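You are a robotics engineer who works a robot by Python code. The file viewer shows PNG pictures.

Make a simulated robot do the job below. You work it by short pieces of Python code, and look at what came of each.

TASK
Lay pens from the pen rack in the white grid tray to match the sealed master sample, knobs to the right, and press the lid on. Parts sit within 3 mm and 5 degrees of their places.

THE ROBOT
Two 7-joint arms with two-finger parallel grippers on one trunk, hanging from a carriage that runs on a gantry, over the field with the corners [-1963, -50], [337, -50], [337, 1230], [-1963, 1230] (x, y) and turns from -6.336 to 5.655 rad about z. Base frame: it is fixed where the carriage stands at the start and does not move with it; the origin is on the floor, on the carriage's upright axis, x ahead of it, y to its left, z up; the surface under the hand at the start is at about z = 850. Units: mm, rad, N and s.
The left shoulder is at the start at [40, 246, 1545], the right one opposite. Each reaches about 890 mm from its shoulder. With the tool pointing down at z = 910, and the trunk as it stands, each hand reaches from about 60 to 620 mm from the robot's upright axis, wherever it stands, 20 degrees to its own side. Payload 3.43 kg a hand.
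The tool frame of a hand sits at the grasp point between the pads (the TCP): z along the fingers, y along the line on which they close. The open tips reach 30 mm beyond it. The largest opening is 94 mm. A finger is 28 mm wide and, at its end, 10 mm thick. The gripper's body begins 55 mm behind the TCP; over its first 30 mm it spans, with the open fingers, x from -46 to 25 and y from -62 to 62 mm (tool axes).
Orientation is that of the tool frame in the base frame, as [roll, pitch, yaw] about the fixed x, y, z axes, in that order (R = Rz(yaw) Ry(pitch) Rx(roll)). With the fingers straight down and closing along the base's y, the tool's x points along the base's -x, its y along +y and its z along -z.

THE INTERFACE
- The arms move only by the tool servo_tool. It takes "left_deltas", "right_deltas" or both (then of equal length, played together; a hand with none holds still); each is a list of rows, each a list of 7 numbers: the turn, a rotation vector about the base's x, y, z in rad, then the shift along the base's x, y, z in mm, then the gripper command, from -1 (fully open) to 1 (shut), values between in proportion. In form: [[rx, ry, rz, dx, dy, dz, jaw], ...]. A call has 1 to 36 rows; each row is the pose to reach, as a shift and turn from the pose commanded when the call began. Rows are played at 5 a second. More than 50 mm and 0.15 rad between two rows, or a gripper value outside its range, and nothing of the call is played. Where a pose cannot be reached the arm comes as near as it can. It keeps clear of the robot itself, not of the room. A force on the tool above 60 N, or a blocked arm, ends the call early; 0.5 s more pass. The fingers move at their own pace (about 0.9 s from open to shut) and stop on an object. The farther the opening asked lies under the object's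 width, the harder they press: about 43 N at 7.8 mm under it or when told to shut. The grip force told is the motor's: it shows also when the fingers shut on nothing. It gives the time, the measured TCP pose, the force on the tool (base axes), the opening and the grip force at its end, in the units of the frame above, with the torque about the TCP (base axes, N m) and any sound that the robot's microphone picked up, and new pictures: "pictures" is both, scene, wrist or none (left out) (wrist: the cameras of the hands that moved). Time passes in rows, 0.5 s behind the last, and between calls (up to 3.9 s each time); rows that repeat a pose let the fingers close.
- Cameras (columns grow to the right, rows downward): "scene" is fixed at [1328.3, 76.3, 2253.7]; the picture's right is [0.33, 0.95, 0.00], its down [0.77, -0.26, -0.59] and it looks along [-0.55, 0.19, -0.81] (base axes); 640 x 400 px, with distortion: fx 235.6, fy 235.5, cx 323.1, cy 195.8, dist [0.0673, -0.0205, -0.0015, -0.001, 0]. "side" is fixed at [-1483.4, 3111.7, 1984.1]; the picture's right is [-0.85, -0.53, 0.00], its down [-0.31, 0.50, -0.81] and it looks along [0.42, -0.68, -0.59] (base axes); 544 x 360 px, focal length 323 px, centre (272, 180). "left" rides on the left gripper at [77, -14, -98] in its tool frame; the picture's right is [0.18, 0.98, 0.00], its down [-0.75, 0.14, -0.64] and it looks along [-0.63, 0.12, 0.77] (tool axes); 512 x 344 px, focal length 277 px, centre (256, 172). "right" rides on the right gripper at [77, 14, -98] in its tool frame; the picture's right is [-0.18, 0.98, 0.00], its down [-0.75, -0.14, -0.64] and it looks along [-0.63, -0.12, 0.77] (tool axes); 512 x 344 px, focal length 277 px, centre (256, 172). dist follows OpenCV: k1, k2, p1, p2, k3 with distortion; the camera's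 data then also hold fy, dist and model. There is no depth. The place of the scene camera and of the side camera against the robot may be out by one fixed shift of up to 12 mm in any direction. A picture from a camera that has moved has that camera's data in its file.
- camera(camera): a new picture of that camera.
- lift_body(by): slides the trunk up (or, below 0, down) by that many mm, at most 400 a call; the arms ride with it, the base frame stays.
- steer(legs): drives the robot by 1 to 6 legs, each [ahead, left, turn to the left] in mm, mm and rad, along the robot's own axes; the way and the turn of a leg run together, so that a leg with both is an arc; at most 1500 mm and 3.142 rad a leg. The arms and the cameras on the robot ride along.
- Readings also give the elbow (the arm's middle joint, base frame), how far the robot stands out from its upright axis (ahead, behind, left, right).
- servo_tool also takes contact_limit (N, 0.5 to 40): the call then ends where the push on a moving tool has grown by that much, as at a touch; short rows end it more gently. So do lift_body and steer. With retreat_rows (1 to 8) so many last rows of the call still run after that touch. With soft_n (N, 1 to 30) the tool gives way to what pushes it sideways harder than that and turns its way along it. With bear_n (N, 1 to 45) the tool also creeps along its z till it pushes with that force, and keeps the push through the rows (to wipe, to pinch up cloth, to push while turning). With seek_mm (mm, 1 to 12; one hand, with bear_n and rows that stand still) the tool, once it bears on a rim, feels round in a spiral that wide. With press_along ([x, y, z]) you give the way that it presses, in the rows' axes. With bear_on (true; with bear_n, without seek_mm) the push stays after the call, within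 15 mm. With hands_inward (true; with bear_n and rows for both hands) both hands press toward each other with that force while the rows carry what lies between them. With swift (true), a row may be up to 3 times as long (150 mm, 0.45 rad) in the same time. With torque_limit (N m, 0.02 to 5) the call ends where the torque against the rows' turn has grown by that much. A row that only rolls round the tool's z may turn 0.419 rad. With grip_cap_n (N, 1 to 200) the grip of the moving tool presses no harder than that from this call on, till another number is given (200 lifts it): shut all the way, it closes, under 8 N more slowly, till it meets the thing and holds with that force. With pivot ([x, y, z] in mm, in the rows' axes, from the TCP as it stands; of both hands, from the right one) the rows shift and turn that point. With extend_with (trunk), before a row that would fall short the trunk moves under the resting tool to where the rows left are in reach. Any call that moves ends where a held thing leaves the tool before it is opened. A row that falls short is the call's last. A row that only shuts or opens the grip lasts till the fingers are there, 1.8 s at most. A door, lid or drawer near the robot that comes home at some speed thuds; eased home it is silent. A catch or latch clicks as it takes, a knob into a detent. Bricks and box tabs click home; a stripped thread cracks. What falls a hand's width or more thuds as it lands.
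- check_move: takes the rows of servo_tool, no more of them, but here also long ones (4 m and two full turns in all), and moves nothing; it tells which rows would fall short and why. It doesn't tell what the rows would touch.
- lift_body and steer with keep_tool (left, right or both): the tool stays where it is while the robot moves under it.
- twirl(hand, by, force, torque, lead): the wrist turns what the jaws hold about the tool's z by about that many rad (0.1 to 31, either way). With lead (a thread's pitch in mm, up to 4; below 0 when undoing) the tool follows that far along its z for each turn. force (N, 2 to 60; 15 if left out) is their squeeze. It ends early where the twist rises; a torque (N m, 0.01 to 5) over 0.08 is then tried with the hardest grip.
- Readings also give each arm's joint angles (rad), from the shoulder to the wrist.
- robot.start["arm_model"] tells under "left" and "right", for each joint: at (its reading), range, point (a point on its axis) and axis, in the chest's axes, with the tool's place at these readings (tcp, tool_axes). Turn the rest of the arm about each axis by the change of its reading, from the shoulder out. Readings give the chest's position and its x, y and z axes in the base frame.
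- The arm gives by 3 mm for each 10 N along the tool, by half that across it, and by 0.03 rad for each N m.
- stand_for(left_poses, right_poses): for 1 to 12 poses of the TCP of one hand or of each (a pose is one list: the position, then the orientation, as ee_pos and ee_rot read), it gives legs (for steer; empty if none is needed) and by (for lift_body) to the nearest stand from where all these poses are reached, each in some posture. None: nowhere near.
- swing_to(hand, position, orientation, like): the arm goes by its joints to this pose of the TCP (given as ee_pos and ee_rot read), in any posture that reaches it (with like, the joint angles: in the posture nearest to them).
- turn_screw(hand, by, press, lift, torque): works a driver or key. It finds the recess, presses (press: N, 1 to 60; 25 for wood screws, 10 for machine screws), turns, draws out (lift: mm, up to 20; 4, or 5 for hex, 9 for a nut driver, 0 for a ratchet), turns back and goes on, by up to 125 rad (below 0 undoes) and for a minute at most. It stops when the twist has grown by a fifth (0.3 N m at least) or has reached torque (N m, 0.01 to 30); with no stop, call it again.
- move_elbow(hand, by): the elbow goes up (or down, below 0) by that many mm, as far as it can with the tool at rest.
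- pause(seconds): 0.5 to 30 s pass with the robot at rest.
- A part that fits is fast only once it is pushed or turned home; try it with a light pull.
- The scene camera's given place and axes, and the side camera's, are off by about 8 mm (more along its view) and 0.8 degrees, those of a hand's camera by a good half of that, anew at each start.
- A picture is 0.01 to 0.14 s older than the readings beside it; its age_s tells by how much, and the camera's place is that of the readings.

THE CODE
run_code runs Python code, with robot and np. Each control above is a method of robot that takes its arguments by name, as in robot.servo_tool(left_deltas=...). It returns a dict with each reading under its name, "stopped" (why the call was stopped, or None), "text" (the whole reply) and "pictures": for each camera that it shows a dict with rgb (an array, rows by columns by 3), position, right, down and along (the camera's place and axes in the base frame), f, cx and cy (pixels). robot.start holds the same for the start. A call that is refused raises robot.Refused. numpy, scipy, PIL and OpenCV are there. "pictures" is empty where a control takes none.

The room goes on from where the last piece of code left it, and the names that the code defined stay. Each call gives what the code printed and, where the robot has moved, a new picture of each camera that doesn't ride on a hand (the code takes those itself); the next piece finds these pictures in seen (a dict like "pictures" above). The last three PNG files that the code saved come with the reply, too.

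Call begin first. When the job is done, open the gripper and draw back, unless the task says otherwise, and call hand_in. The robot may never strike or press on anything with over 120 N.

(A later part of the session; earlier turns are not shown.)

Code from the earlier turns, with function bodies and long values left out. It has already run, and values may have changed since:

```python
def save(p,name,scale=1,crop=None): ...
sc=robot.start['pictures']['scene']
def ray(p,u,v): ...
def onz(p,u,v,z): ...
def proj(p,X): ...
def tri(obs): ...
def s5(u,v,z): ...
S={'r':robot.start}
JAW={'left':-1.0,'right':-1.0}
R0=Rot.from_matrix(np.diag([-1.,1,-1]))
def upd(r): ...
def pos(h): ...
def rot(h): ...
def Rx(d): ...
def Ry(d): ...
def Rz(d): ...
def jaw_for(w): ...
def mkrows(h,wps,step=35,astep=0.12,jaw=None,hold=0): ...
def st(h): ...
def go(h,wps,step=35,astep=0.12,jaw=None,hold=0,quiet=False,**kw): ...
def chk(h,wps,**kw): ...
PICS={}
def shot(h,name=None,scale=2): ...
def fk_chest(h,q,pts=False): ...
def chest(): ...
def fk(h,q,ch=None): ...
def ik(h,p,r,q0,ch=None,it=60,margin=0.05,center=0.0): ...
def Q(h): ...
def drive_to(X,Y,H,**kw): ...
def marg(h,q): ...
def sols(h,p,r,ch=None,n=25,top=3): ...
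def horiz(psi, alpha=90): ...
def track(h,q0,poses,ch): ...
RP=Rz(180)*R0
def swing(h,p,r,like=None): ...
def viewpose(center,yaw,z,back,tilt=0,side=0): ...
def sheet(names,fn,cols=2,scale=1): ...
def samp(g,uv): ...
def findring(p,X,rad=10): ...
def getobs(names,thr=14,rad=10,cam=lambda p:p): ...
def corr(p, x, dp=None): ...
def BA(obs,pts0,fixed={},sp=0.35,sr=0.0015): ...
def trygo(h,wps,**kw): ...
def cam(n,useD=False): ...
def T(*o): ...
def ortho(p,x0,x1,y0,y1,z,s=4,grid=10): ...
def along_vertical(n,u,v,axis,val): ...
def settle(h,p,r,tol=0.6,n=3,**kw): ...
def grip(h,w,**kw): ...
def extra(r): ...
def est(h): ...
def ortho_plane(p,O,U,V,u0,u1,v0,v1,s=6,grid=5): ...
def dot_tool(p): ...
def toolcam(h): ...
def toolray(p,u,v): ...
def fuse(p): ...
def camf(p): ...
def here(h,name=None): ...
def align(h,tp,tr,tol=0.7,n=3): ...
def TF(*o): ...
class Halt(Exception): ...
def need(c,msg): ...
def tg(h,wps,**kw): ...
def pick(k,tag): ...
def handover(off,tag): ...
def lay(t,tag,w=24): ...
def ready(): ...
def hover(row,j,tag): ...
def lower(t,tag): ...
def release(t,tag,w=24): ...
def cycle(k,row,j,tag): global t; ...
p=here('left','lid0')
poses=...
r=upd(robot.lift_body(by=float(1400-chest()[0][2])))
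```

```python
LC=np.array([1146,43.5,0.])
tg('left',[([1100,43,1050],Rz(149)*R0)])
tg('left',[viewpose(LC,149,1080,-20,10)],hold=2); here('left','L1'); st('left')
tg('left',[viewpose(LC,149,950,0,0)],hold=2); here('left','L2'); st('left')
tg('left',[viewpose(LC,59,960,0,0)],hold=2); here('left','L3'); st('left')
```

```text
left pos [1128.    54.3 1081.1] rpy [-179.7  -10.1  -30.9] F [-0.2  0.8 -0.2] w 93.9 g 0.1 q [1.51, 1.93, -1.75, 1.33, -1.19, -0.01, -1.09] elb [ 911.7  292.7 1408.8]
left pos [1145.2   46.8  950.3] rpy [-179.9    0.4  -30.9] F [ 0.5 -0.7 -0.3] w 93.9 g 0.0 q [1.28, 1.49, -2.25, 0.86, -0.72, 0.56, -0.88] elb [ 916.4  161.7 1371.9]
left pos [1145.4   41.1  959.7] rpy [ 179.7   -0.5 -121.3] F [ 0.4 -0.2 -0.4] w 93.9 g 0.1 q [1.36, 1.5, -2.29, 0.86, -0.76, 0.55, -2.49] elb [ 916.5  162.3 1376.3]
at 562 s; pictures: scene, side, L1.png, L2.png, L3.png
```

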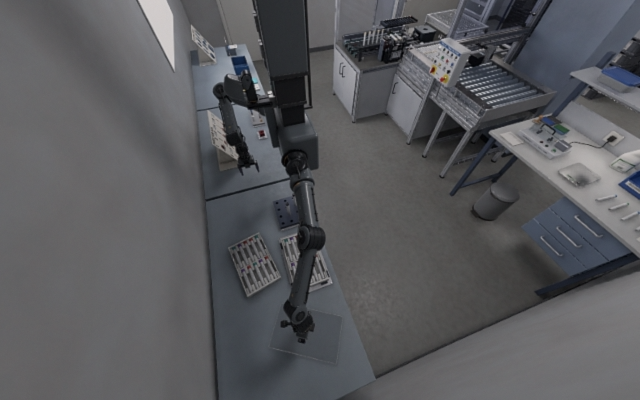

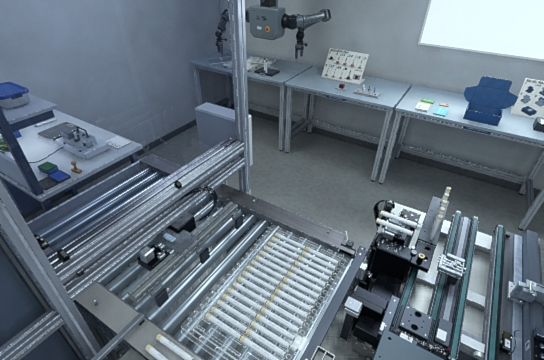

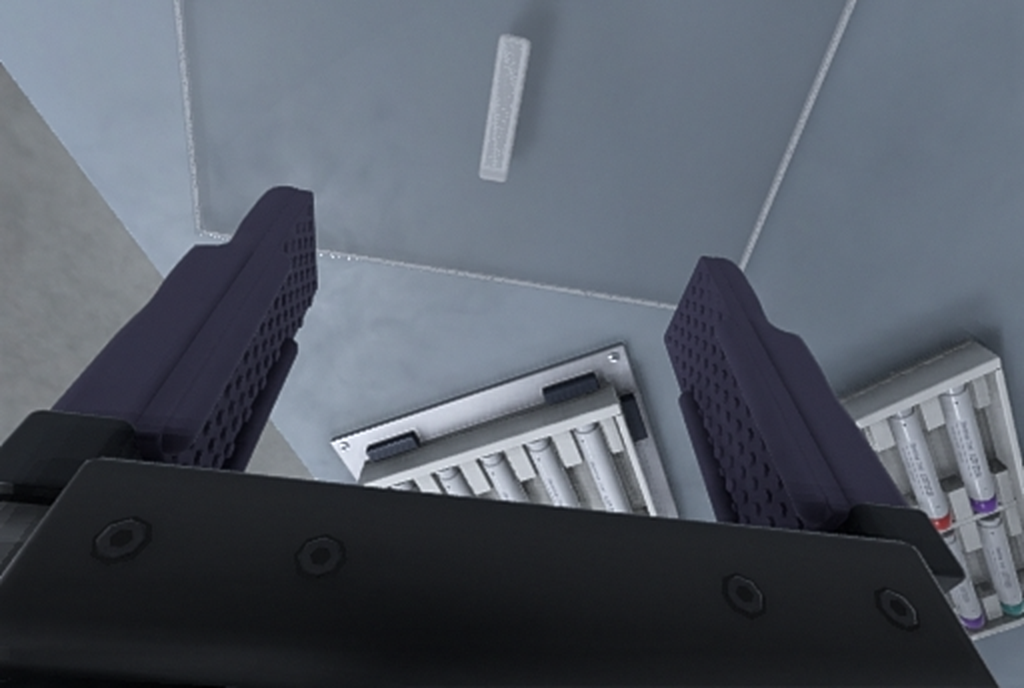

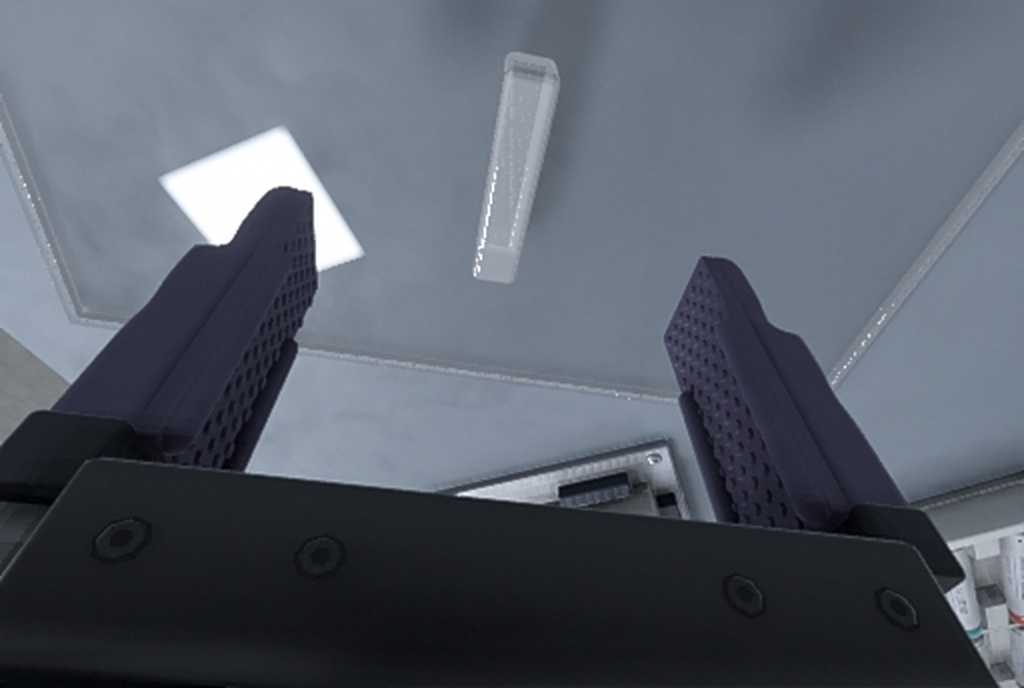

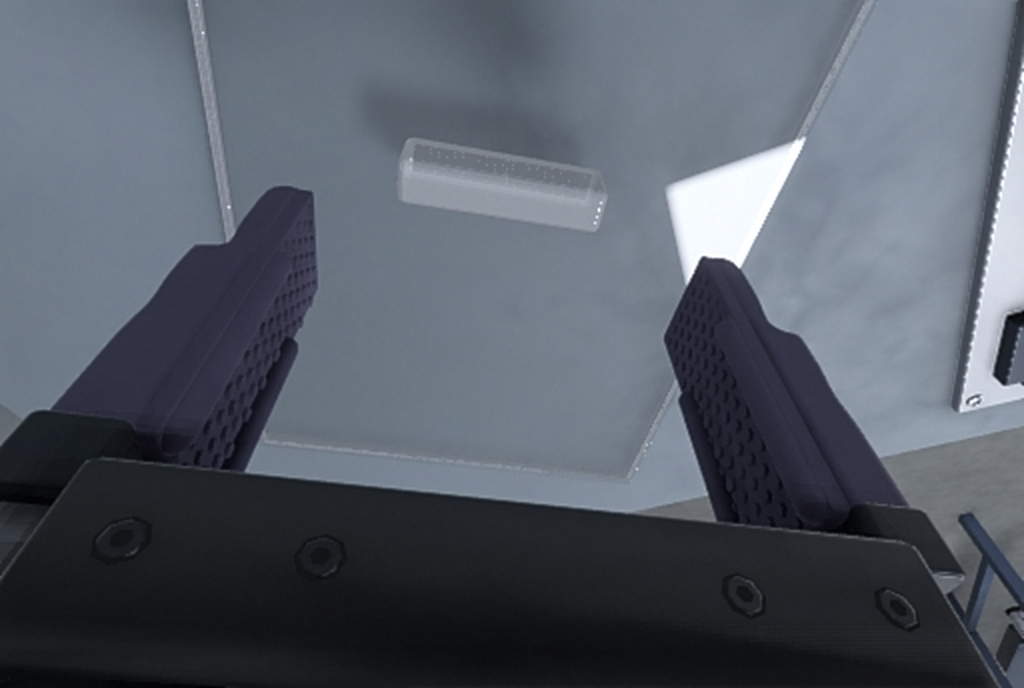

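```python
ang=149.0
U=Rz(ang).apply([1,0,0]); V=Rz(ang).apply([0,-1,0])
def lidview(n,z,u0,u1,v0,v1,s): 
    im=ortho_plane(camf(n),np.r_[LC[:2],z],U,V,u0,u1,v0,v1,s=s,grid=10)
    return im
save(np.vstack([np.hstack([lidview(n,z,-55,55,-25,25,5) for z in(858,876)]) for n in('L1','L2','L3','lid0')]),'o1.png')
save(np.hstack([lidview(n,856,-120,120,-190,190,2) for n in('L1','L2','L3')]),'o2.png')
print(TF(('L1',200,232),('L2',76,319),('L3',628,479),('lid0',645,360)))
```

```text
(array([1147.2,  239.6,  854.4]), [0.4, 0.7, 0.7, 0.4])
at 562 s; pictures: o1.png, o2.png
```

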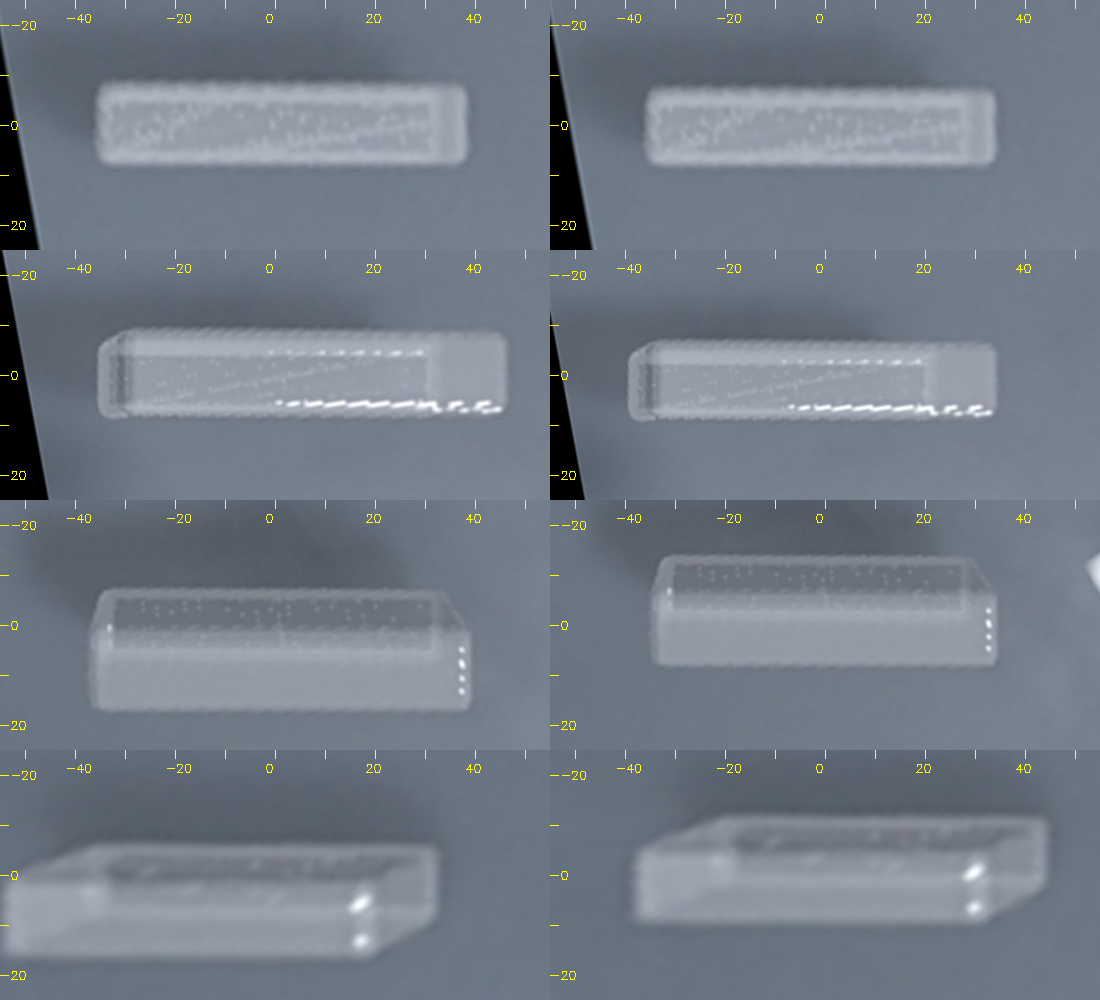

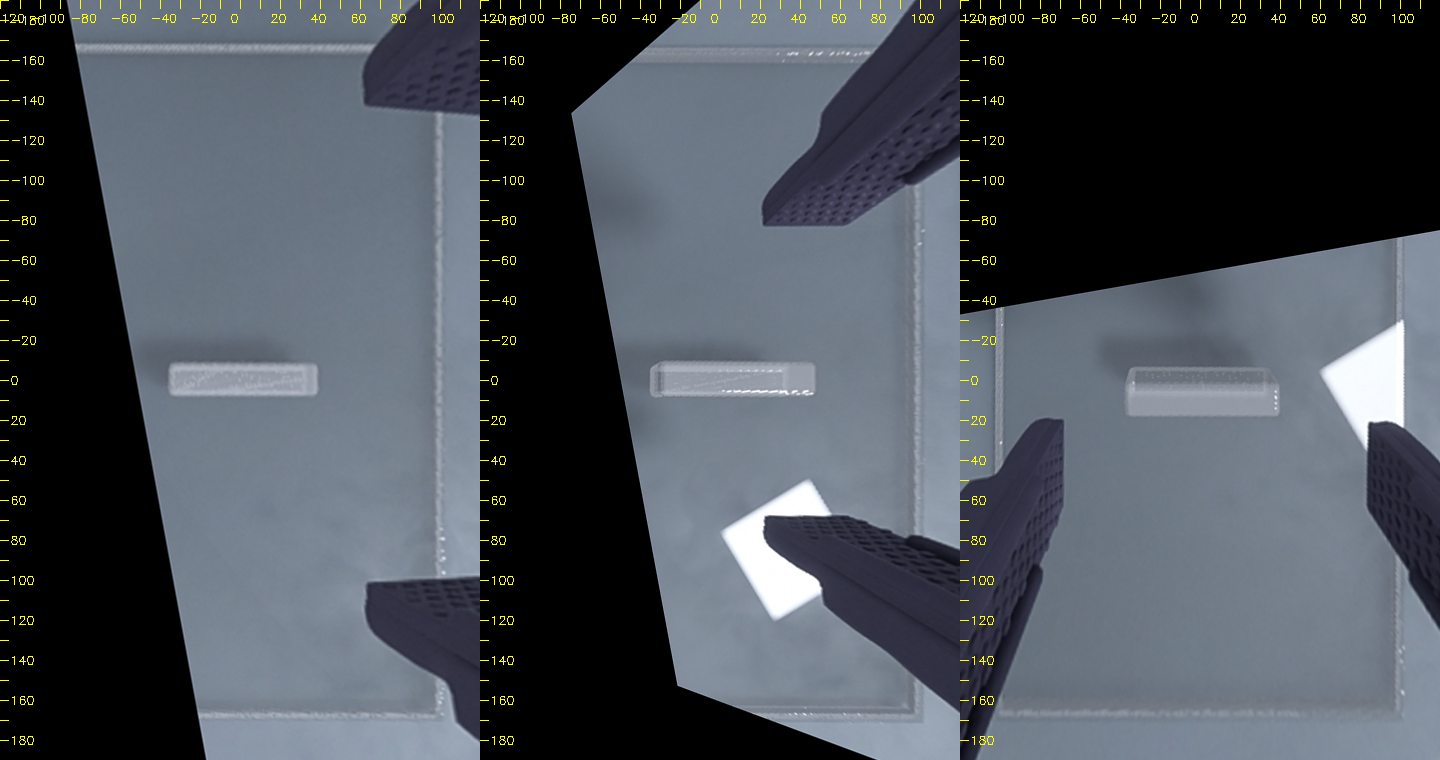

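```python
RL=Rz(149)*R0
G=np.r_[LC[:2],0]+(-0.3)*U+0.4*V
tg('left',[(G+[0,0,950],RL),(G+[0,0,915],RL)],jaw=jaw_for(36),hold=2)
align('left',G+[0,0,915],RL,tol=0.9,n=2)
r=go('left',[(G+[0,0,895],RL),(G+[0,0,882],RL)],step=3,hold=1,contact_limit=3)
p=here('left','L4'); print(pos('left')-G)
```

```text
align left err [0.8 0.4 1.2] deg 0.45 tries 2
STOPPED: stopped in row 12 (left hand): the force on the tool changed by as much as was asked; the commanded pose now lies on the row's line, as far along as the tool got
left pos [1147.1   43.1  889.1] rpy [-180.    -0.1  -31.1] F [ 0.9 -0.1  0.2] w 36.6 g 0.1 q [0.83, 1.32, -2.06, 0.68, -0.45, 0.66, -0.68] elb [ 900.7  131.8 1321.6]
[  1.2  -0.7 889.8]
at 570 s; pictures: scene, side, L4.png
```

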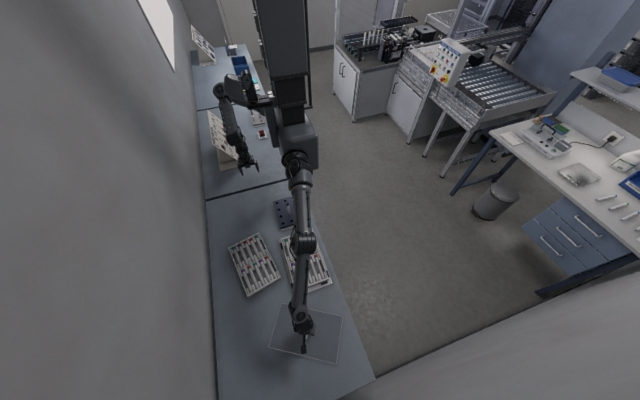

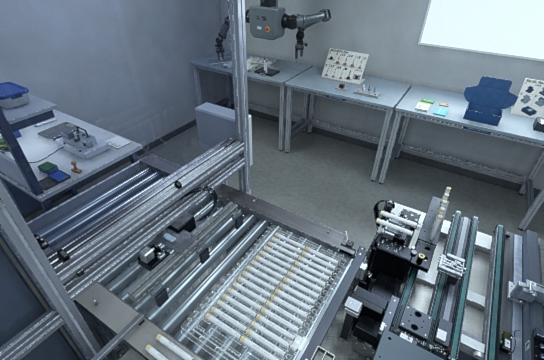

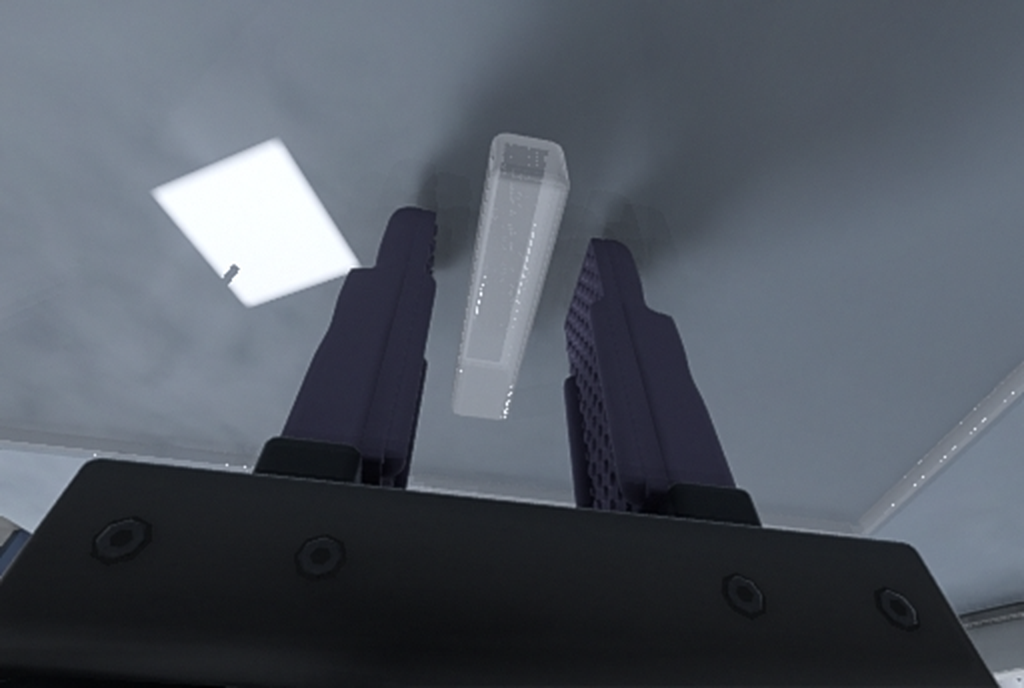

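```python
go('left',[(G+[0,0,891],RL)],hold=2,quiet=True); p=here('left'); print(pos('left')-G)
r=grip('left',None,grip_cap_n=45); extra(r)
p=here('left','L5'); GP=pos('left'); GR=rot('left'); print(GP-G,np.degrees((GR*RL.inv()).as_rotvec()))
r=go('left',[(GP+[0,0,15],RL),(GP+[0,0,90],RL)],step=8,hold=3); extra(r); print(r['left_ft_torque'])
p=here('left','L6')
```

```text
[ -1.8   0.1 890.6]
left grip w 15.2 g 43.1 F [0.2, 0.4, -0.1] pos [1144.5   43.2  889.5]
[ -1.8  -0.  890.1] [ 0.2  0.4 -0. ]
left pos [1144.3   43.4  980.3] rpy [-179.9   -0.1  -31.1] F [ 0.3  0.  -1.6] w 15.2 g 42.7 q [1.18, 1.56, -1.96, 0.9, -0.91, 0.45, -1.02] elb [ 919.7  178.3 1385.3]
[0.01, 0.0, 0.01]
at 576 s; pictures: scene, side, L5.png, L6.png
```

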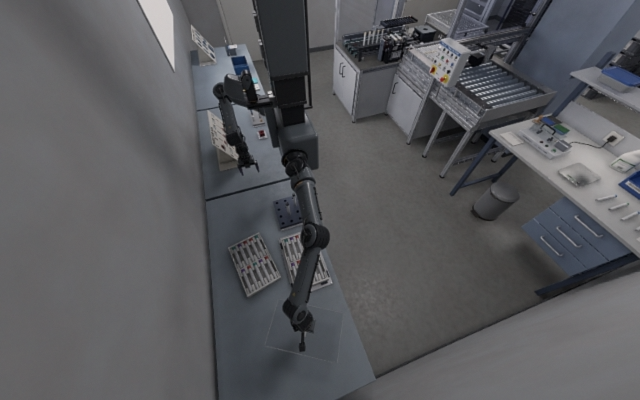

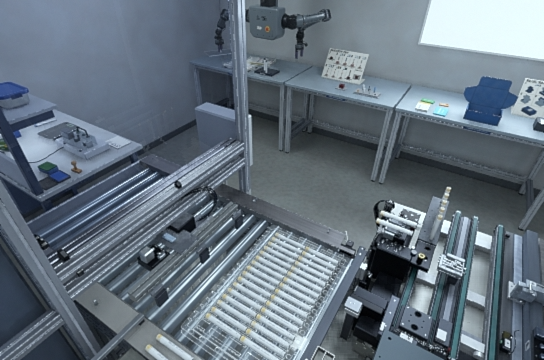

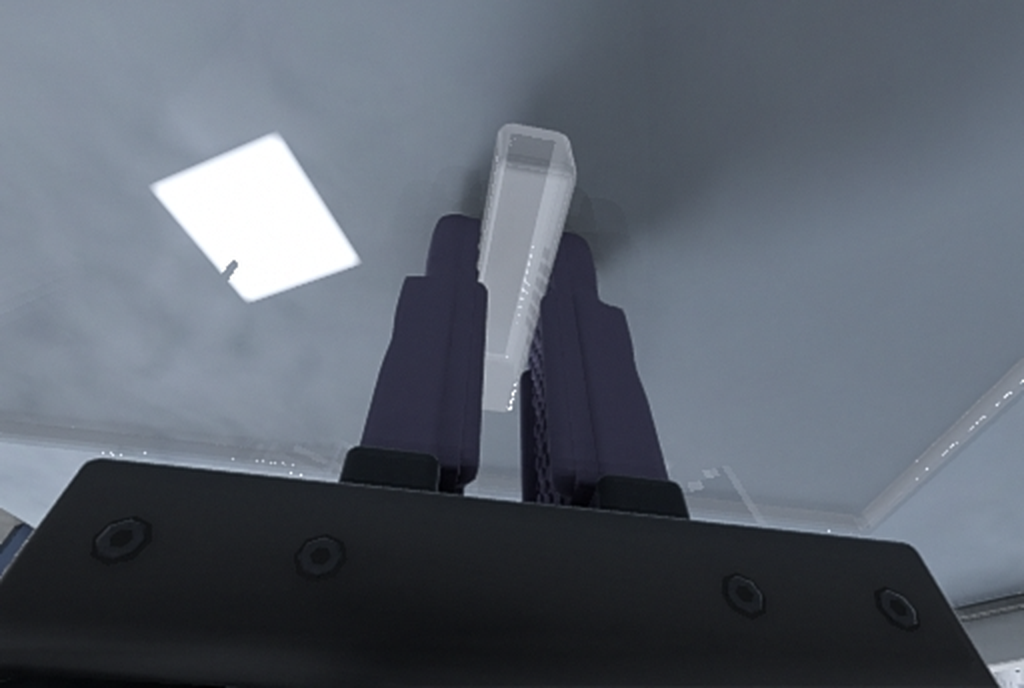

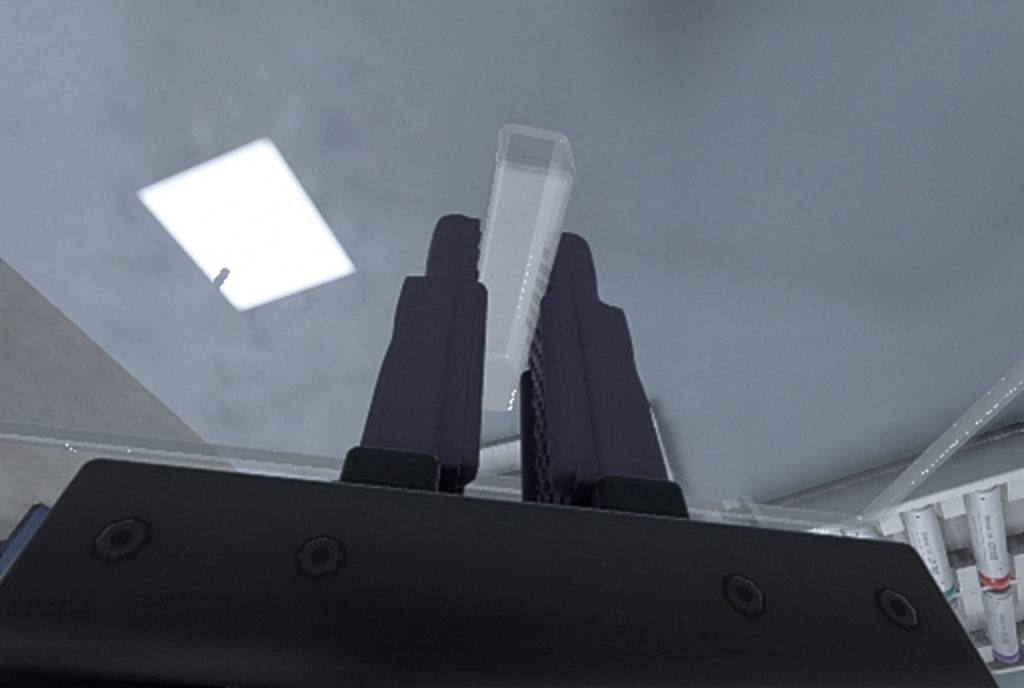

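```python
RT=Rz(90)*R0; TC=np.array([785.6,135.1,0])
r=tg('left',[([950,100,990],Rz(120)*R0),(TC+[0,0,985],RT),(TC+[0,0,950],RT)],step=25,astep=0.08,hold=3); st('left')
p=here('left','L7')
def toolview(n,z,u0,u1,v0,v1,s,grid=5):
    q=toolcam('left'); q['rgb']=PICS[n]['rgb']
    return ortho_plane(q,[0,0,z],[0,1,0],[-1,0,0],u0,u1,v0,v1,s=s,grid=grid)
save(np.hstack([toolview('L6',30.5,-20,20,-50,70,6),toolview('L6',11.5,-20,20,-50,70,6),toolview('L6',31,100,190,0,120,6)]),'o1.png')
save(ortho(camf('L7'),600,980,30,260,885,3),'o2.png')
```

```text
left pos [786.1 135.  949.3] rpy [180.   -0.4 -90.1] F [-0.4 -0.6 -1.7] w 15.2 g 43.3 q [1.13, 1.9, -2.17, 2.27, -0.61, -0.45, -1.46] elb [ 914.1  286.7 1432.9]
at 580 s; pictures: scene, side, L7.png, o1.png, o2.png
```

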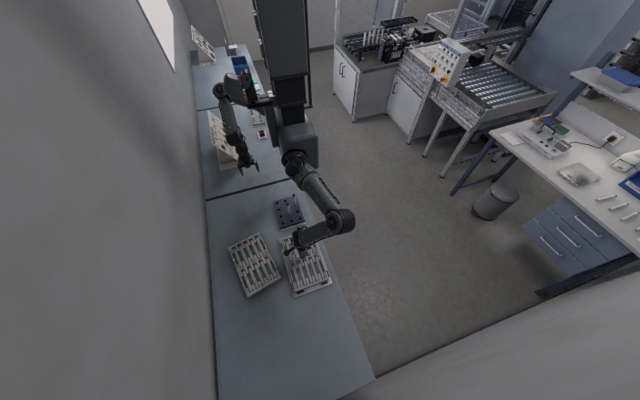

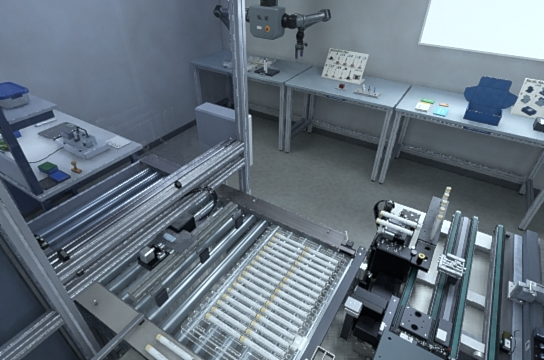

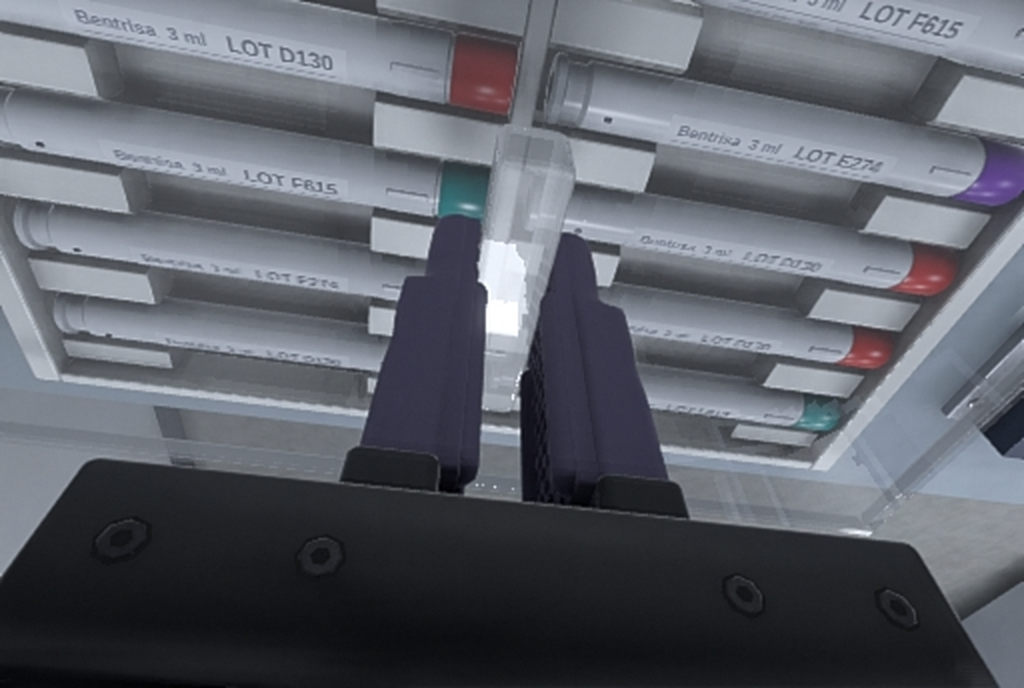

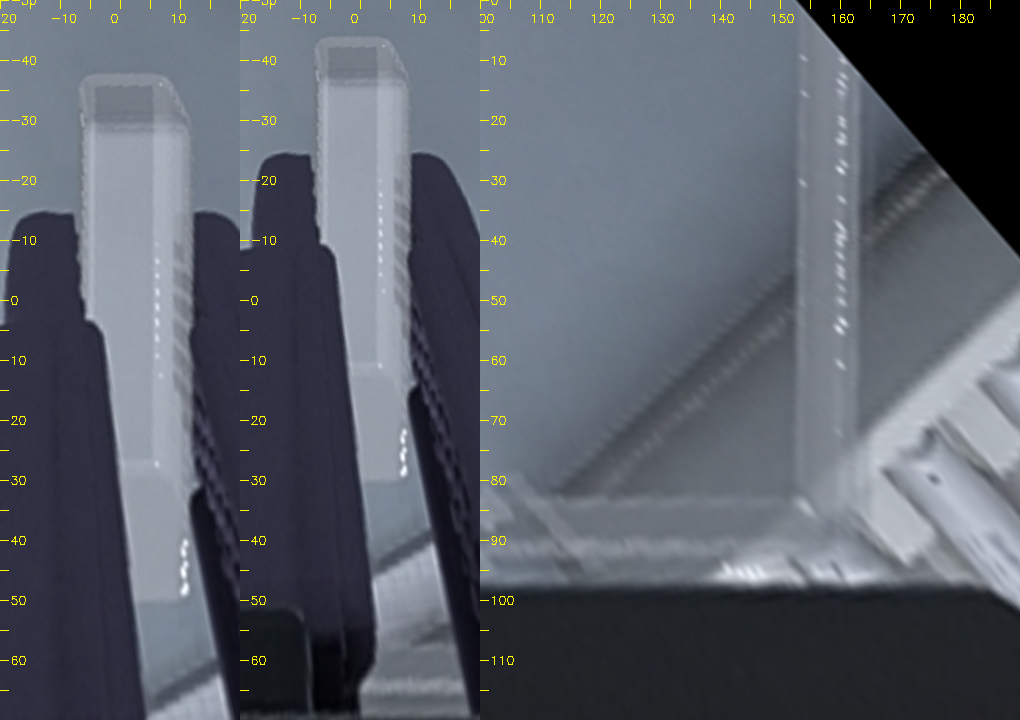

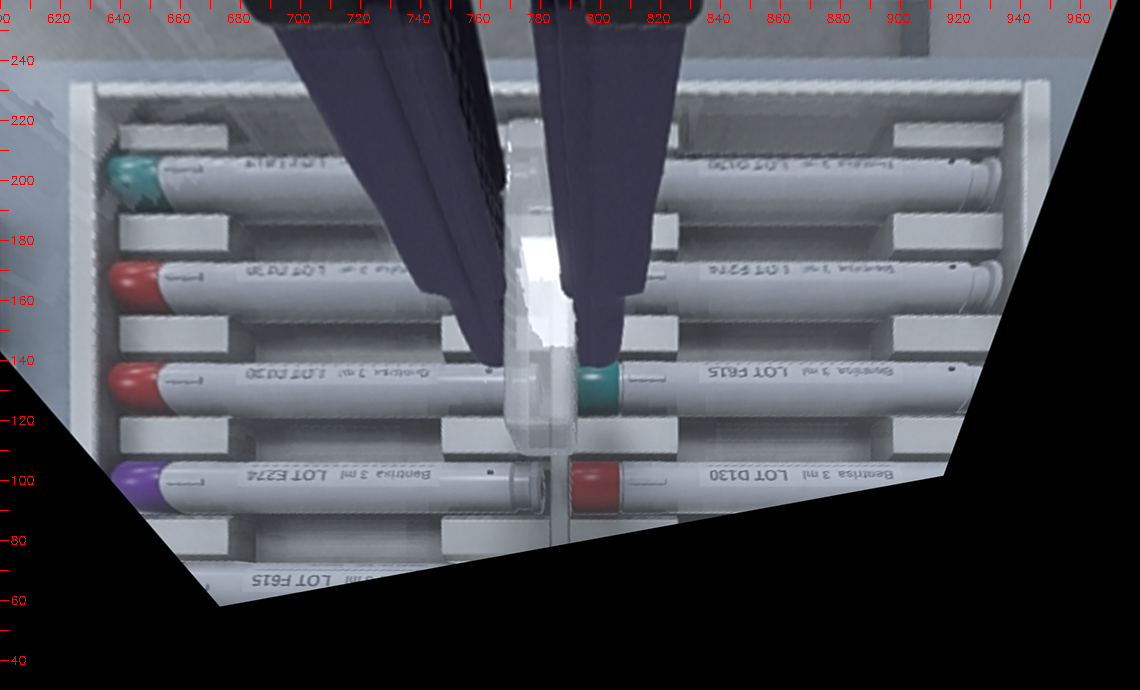

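```python
LT=TC+[0.5,3.0,0]
go('left',[(LT+[0,0,930],RT)],step=6,hold=2,contact_limit=4)
p=align('left',LT+[0,0,930],RT,tol=0.8,n=2); PICS['L8']=p; save(p,'L8.png',2)
print(pos('left'),np.degrees((rot('left')*RT.inv()).as_rotvec()))
zt=pos('left')[2]
save(toolview('L8',zt-874.5,-60,60,-70,40,8),'o1.png')
save(toolview('L8',zt-884,-190,190,-20,120,3.5,grid=10),'o2.png')
```

```text
left pos [785.2 137.2 929.7] rpy [-179.9    0.1  -90. ] F [ 0.3  0.3 -2.1] w 15.2 g 43.3 q [1.12, 1.84, -2.22, 2.23, -0.55, -0.46, -1.46] elb [ 915.2  270.5 1419.9]
  align left err [-1.5 -0.2  1.2] deg 0.07 tries 2
[784.6 137.9 931.2] [-0.  -0.1 -0. ]
at 583 s; pictures: scene, side, L8.png, o1.png, o2.png
```

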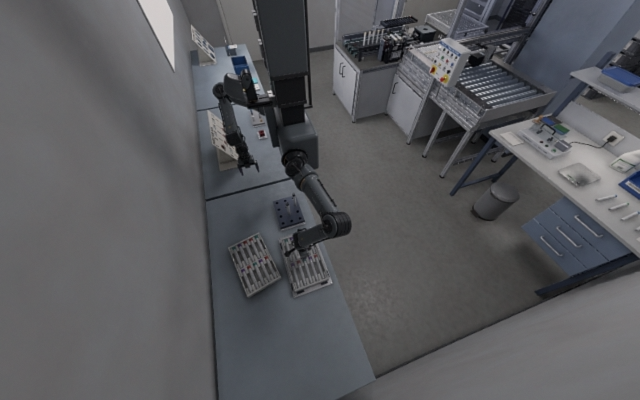

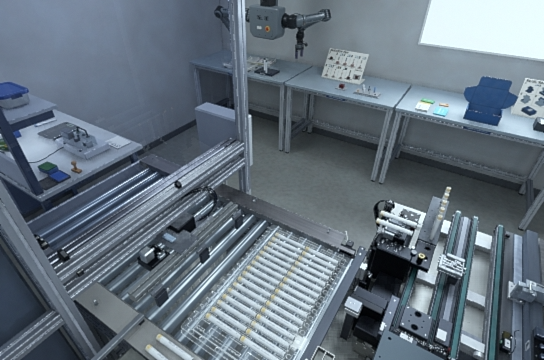

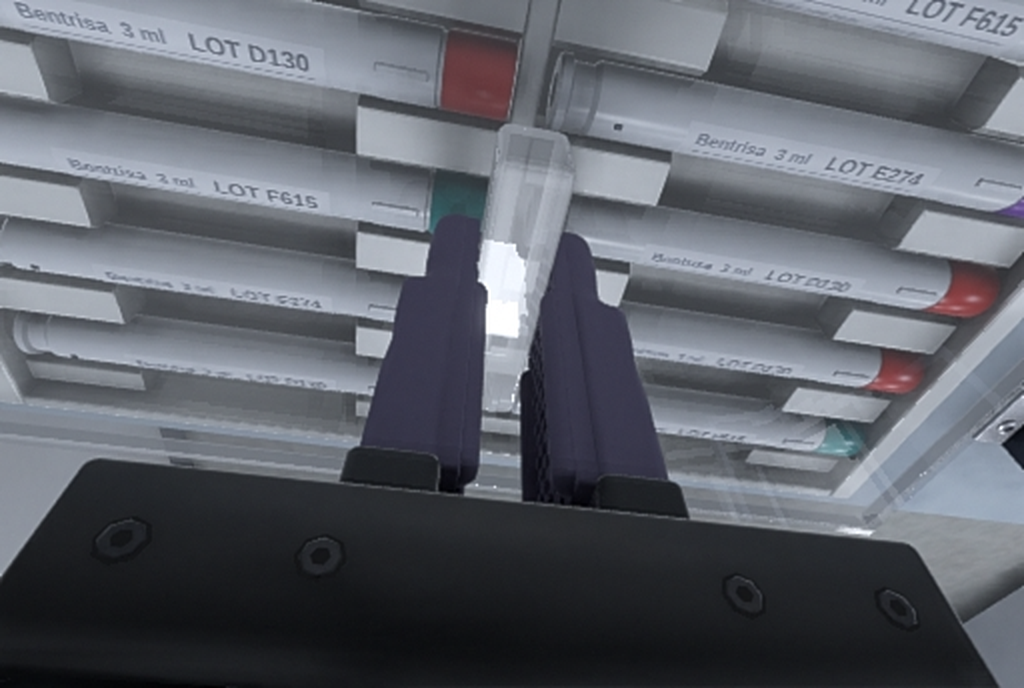

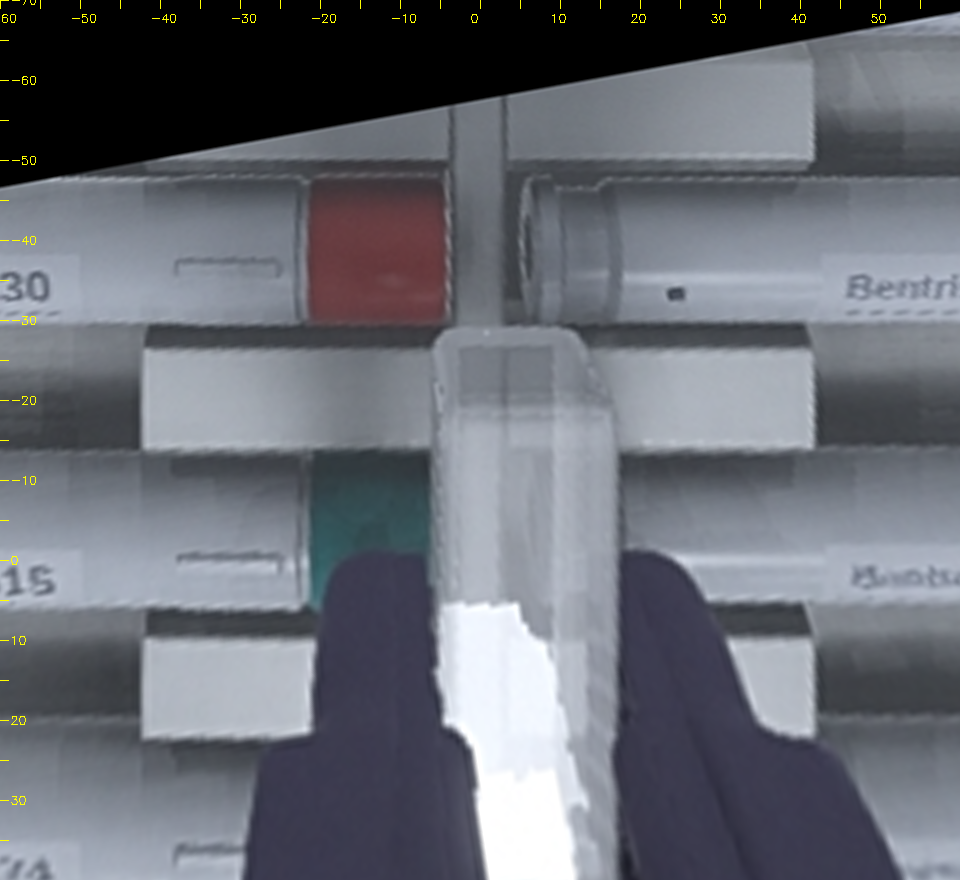

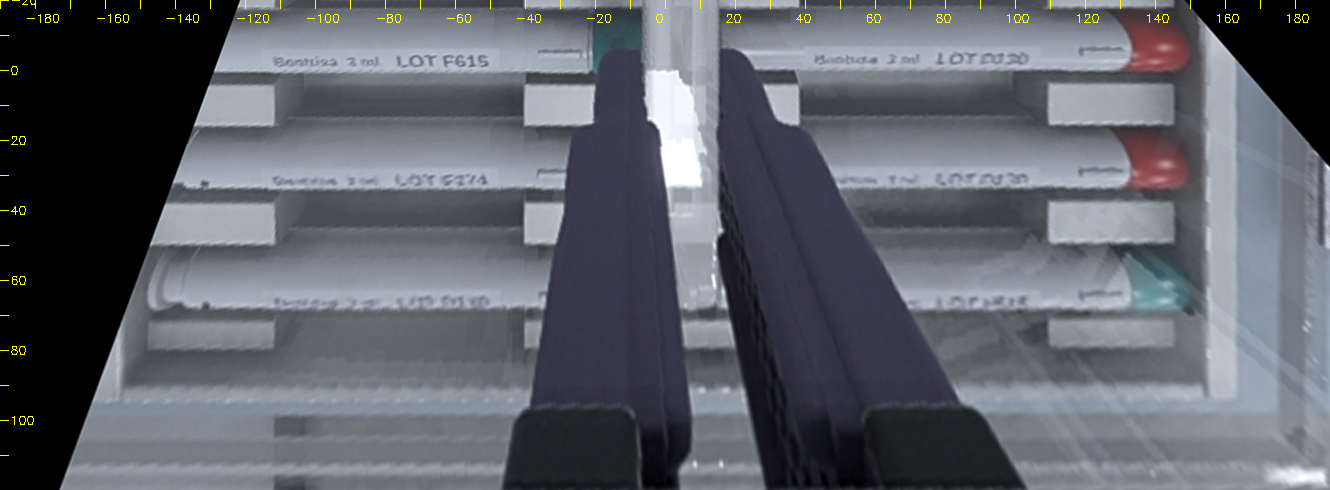

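```python
def rel(h,d,n=1,hold=0,rv=(0,0,0),**kw):
    rows=[[*(np.array(rv)*(i+1)/n).tolist(),*(np.array(d,float)*(i+1)/n).tolist(),JAW[h]] for i in range(n)]
    rows+=[rows[-1]]*hold
    r=upd(robot.servo_tool(**{h+'_deltas':rows},**kw)); extra(r)
    print(h,pos(h),'F',r[h+'_ft_force'],'T',r[h+'_ft_torque'],'w',r[h+'_width'],'rot',np.round(np.degrees((rot(h)*RT.inv()).as_rotvec()),2).tolist()); return r
r=rel('left',[0.6,0.8,-18],n=14,hold=1,contact_limit=5)
p=here('left','L9'); print(pos('left'))
```

```text
>> ['heard: snap', "stopped in row 12 (left hand): the force on the tool changed by as much as was asked; the commanded pose now lies on the row's line, as far along as the tool got"]
left [785.3 137.1 917.2] F [3.8, -1.9, -2.8] T [0.29, -0.07, -0.02] w 15.2 rot [0.4, 0.03, 0.05]
[785.2 137.5 918.3]
at 586 s; pictures: scene, side, L9.png
```

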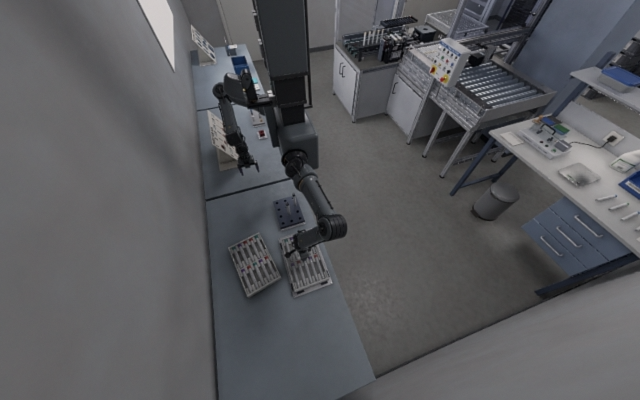

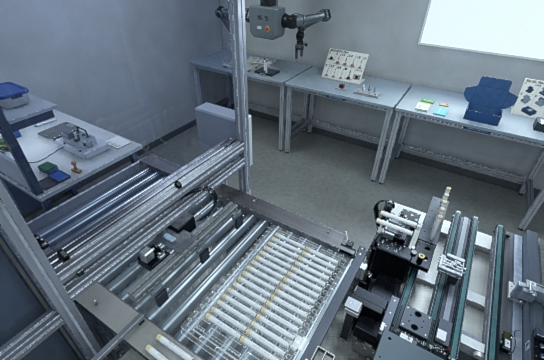

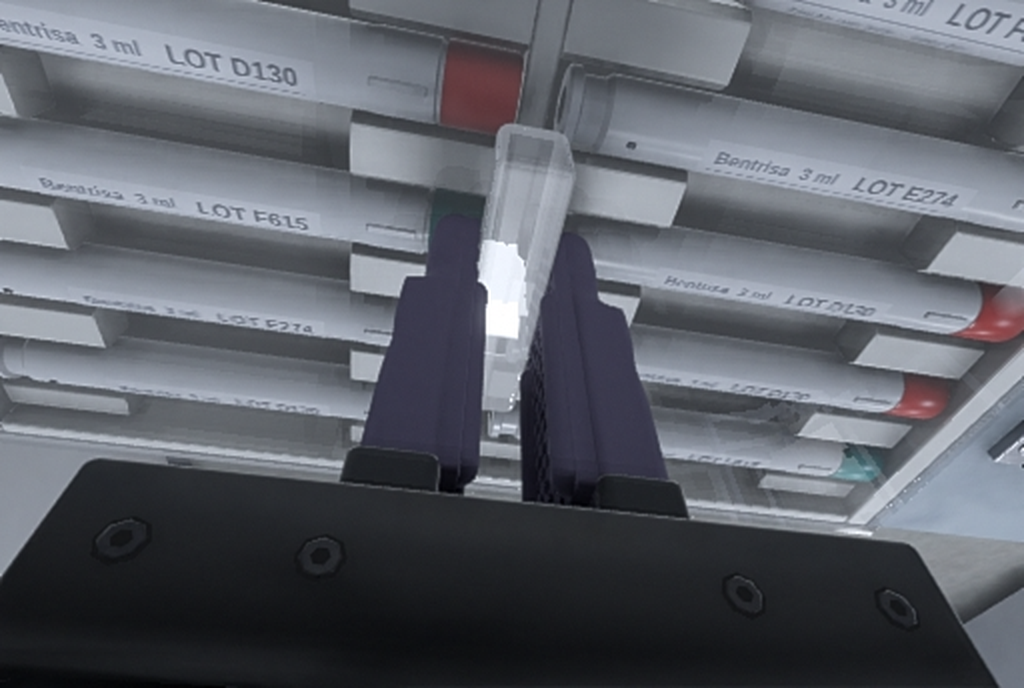

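```python
r=upd(robot.servo_tool(left_deltas=[[0,0,0,0,0,0,1.0]]*12,bear_n=25)); print(r['text'])
p=here('left','L10'); print(pos('left'))
```

```text
clock: 589.2
left_ee_pos: [785.4, 137.1, 917.1]
left_ee_rot: [3.141, 0.005, -1.571]
left_ft_force: [2.2, 1.8, 25.5]
left_mean force: [1.36, 0.47, 21.44]
left_ft_torque: [0.69, -0.02, 0.19]
left_width: 15.2
left_grasp_force: 42.6
left_joint angles: [1.04, 1.778, -2.199, 2.197, -0.476, -0.464, -1.449]
left_elbow: [918.0, 251.5, 1415.1]
right_ee_pos: [136.9, -34.2, 1052.1]
right_ee_rot: [3.141, 0.008, 3.101]
right_ft_force: [-0.1, -0.6, -0.3]
right_mean force: [-0.02, 0.04, -0.03]
right_ft_torque: [-0.01, 0.0, 0.02]
right_width: 94.1
right_grasp_force: 0.1
right_joint angles: [1.782, 0.707, -2.196, 2.37, -1.103, -0.222, 1.569]
right_elbow: [-121.1, -40.2, 1451.2]
left joints allow a turn about the tool's z of: [1.571, -4.538]
trunk travel left (down, up): [-563.0, 218.0]
robot x, y, heading: [339.0, 261.1, -1.599]
stands out: [385.0, 94.0, 656.0, 526.0]
chest position: [337.8, 260.0, 1410.8]
chest axes: [[-0.0293, -0.9996, 0.0002], [0.9996, -0.0293, 0.0013], [-0.0013, 0.0002, 1.0]]
[785.5 137.7 917.7]
at 589 s; pictures: scene, side, L10.png
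```

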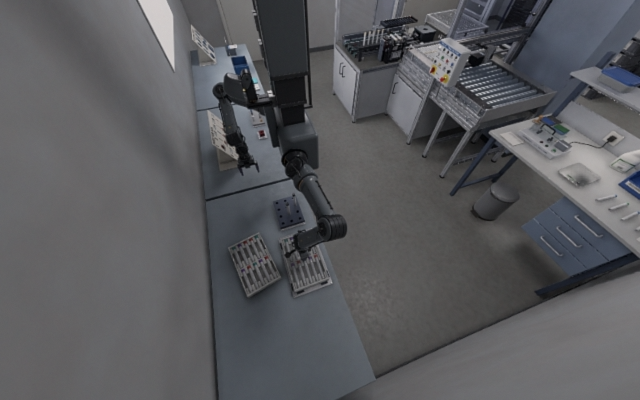

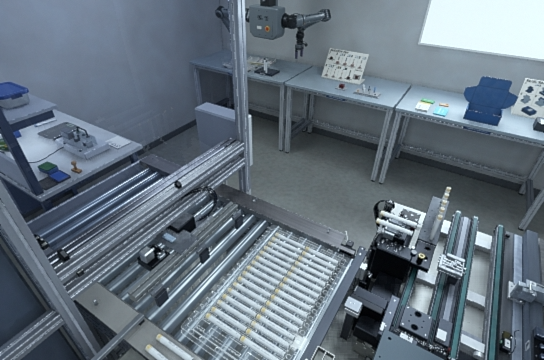

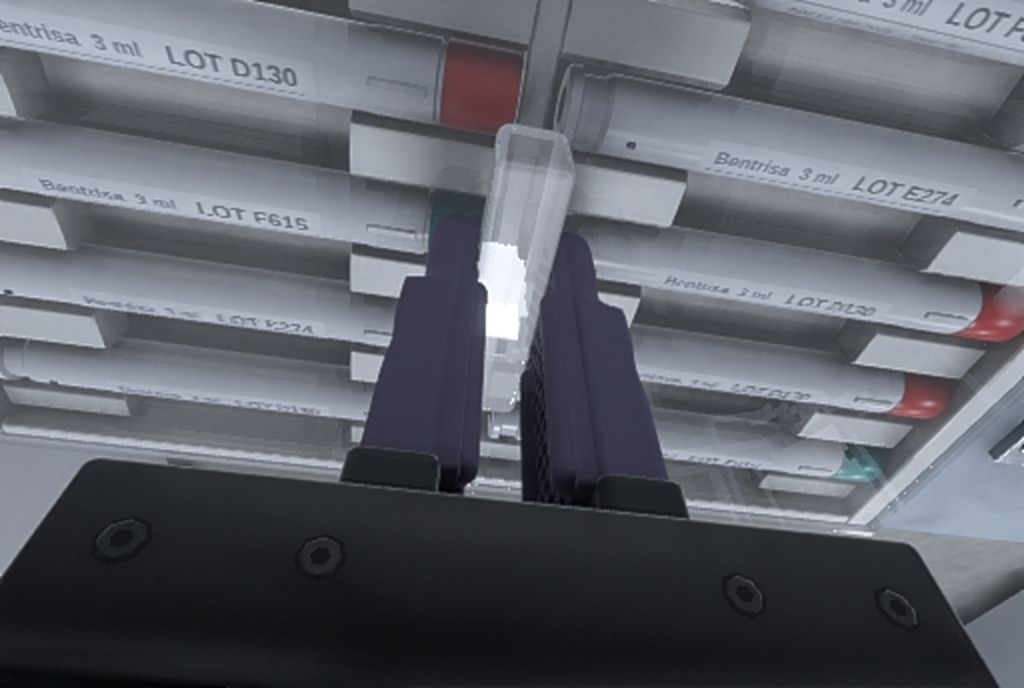

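```python
r=upd(robot.pause(seconds=1)); print(r['left_mean force'],r['left_ft_torque'],pos('left'))
for i in range(14):
    f=r['left_mean force'][2]
    if f<-4.2 or pos('left')[2]>921: break
    d=float(np.clip((f+3)*0.25,0.4,3))
    r=rel('left',[0,0,d],n=1,hold=4); print('   mean',r['left_mean force'])
p=here('left','L11'); print(pos('left'))
```

```text
[1.02, 0.54, 21.38] [-0.46, 0.21, -0.13] [785.3 137.1 917. ]
left [785.3 137.1 917. ] F [1.7, 2.2, 13.8] T [-0.75, 0.06, -0.13] w 15.2 rot [0.11, -0.09, -0.13]
   mean [1.52, 0.06, 14.67]
left [785.3 137.1 917. ] F [3.3, 0.3, 7.3] T [-0.22, 0.23, 0.08] w 15.2 rot [0.11, -0.09, -0.13]
   mean [2.51, -0.68, 5.72]
left [785.3 137.2 917.1] F [1.7, -1.7, -1.7] T [0.01, -0.23, -0.08] w 15.2 rot [0.11, -0.09, -0.13]
   mean [2.36, -1.45, -0.74]
left [785.3 137.2 917.1] F [2.6, -2.4, -4.0] T [0.16, 0.01, 0.24] w 15.2 rot [0.11, -0.09, -0.01]
   mean [2.69, -1.47, -3.99]
left [785.2 137.2 917.5] F [3.5, -1.6, -6.1] T [0.07, -0.08, 0.06] w 15.2 rot [0.11, -0.15, -0.01]
   mean [2.37, -1.3, -5.39]
[785.6 137.3 918.3]
at 596 s; pictures: scene, side, L11.png
```

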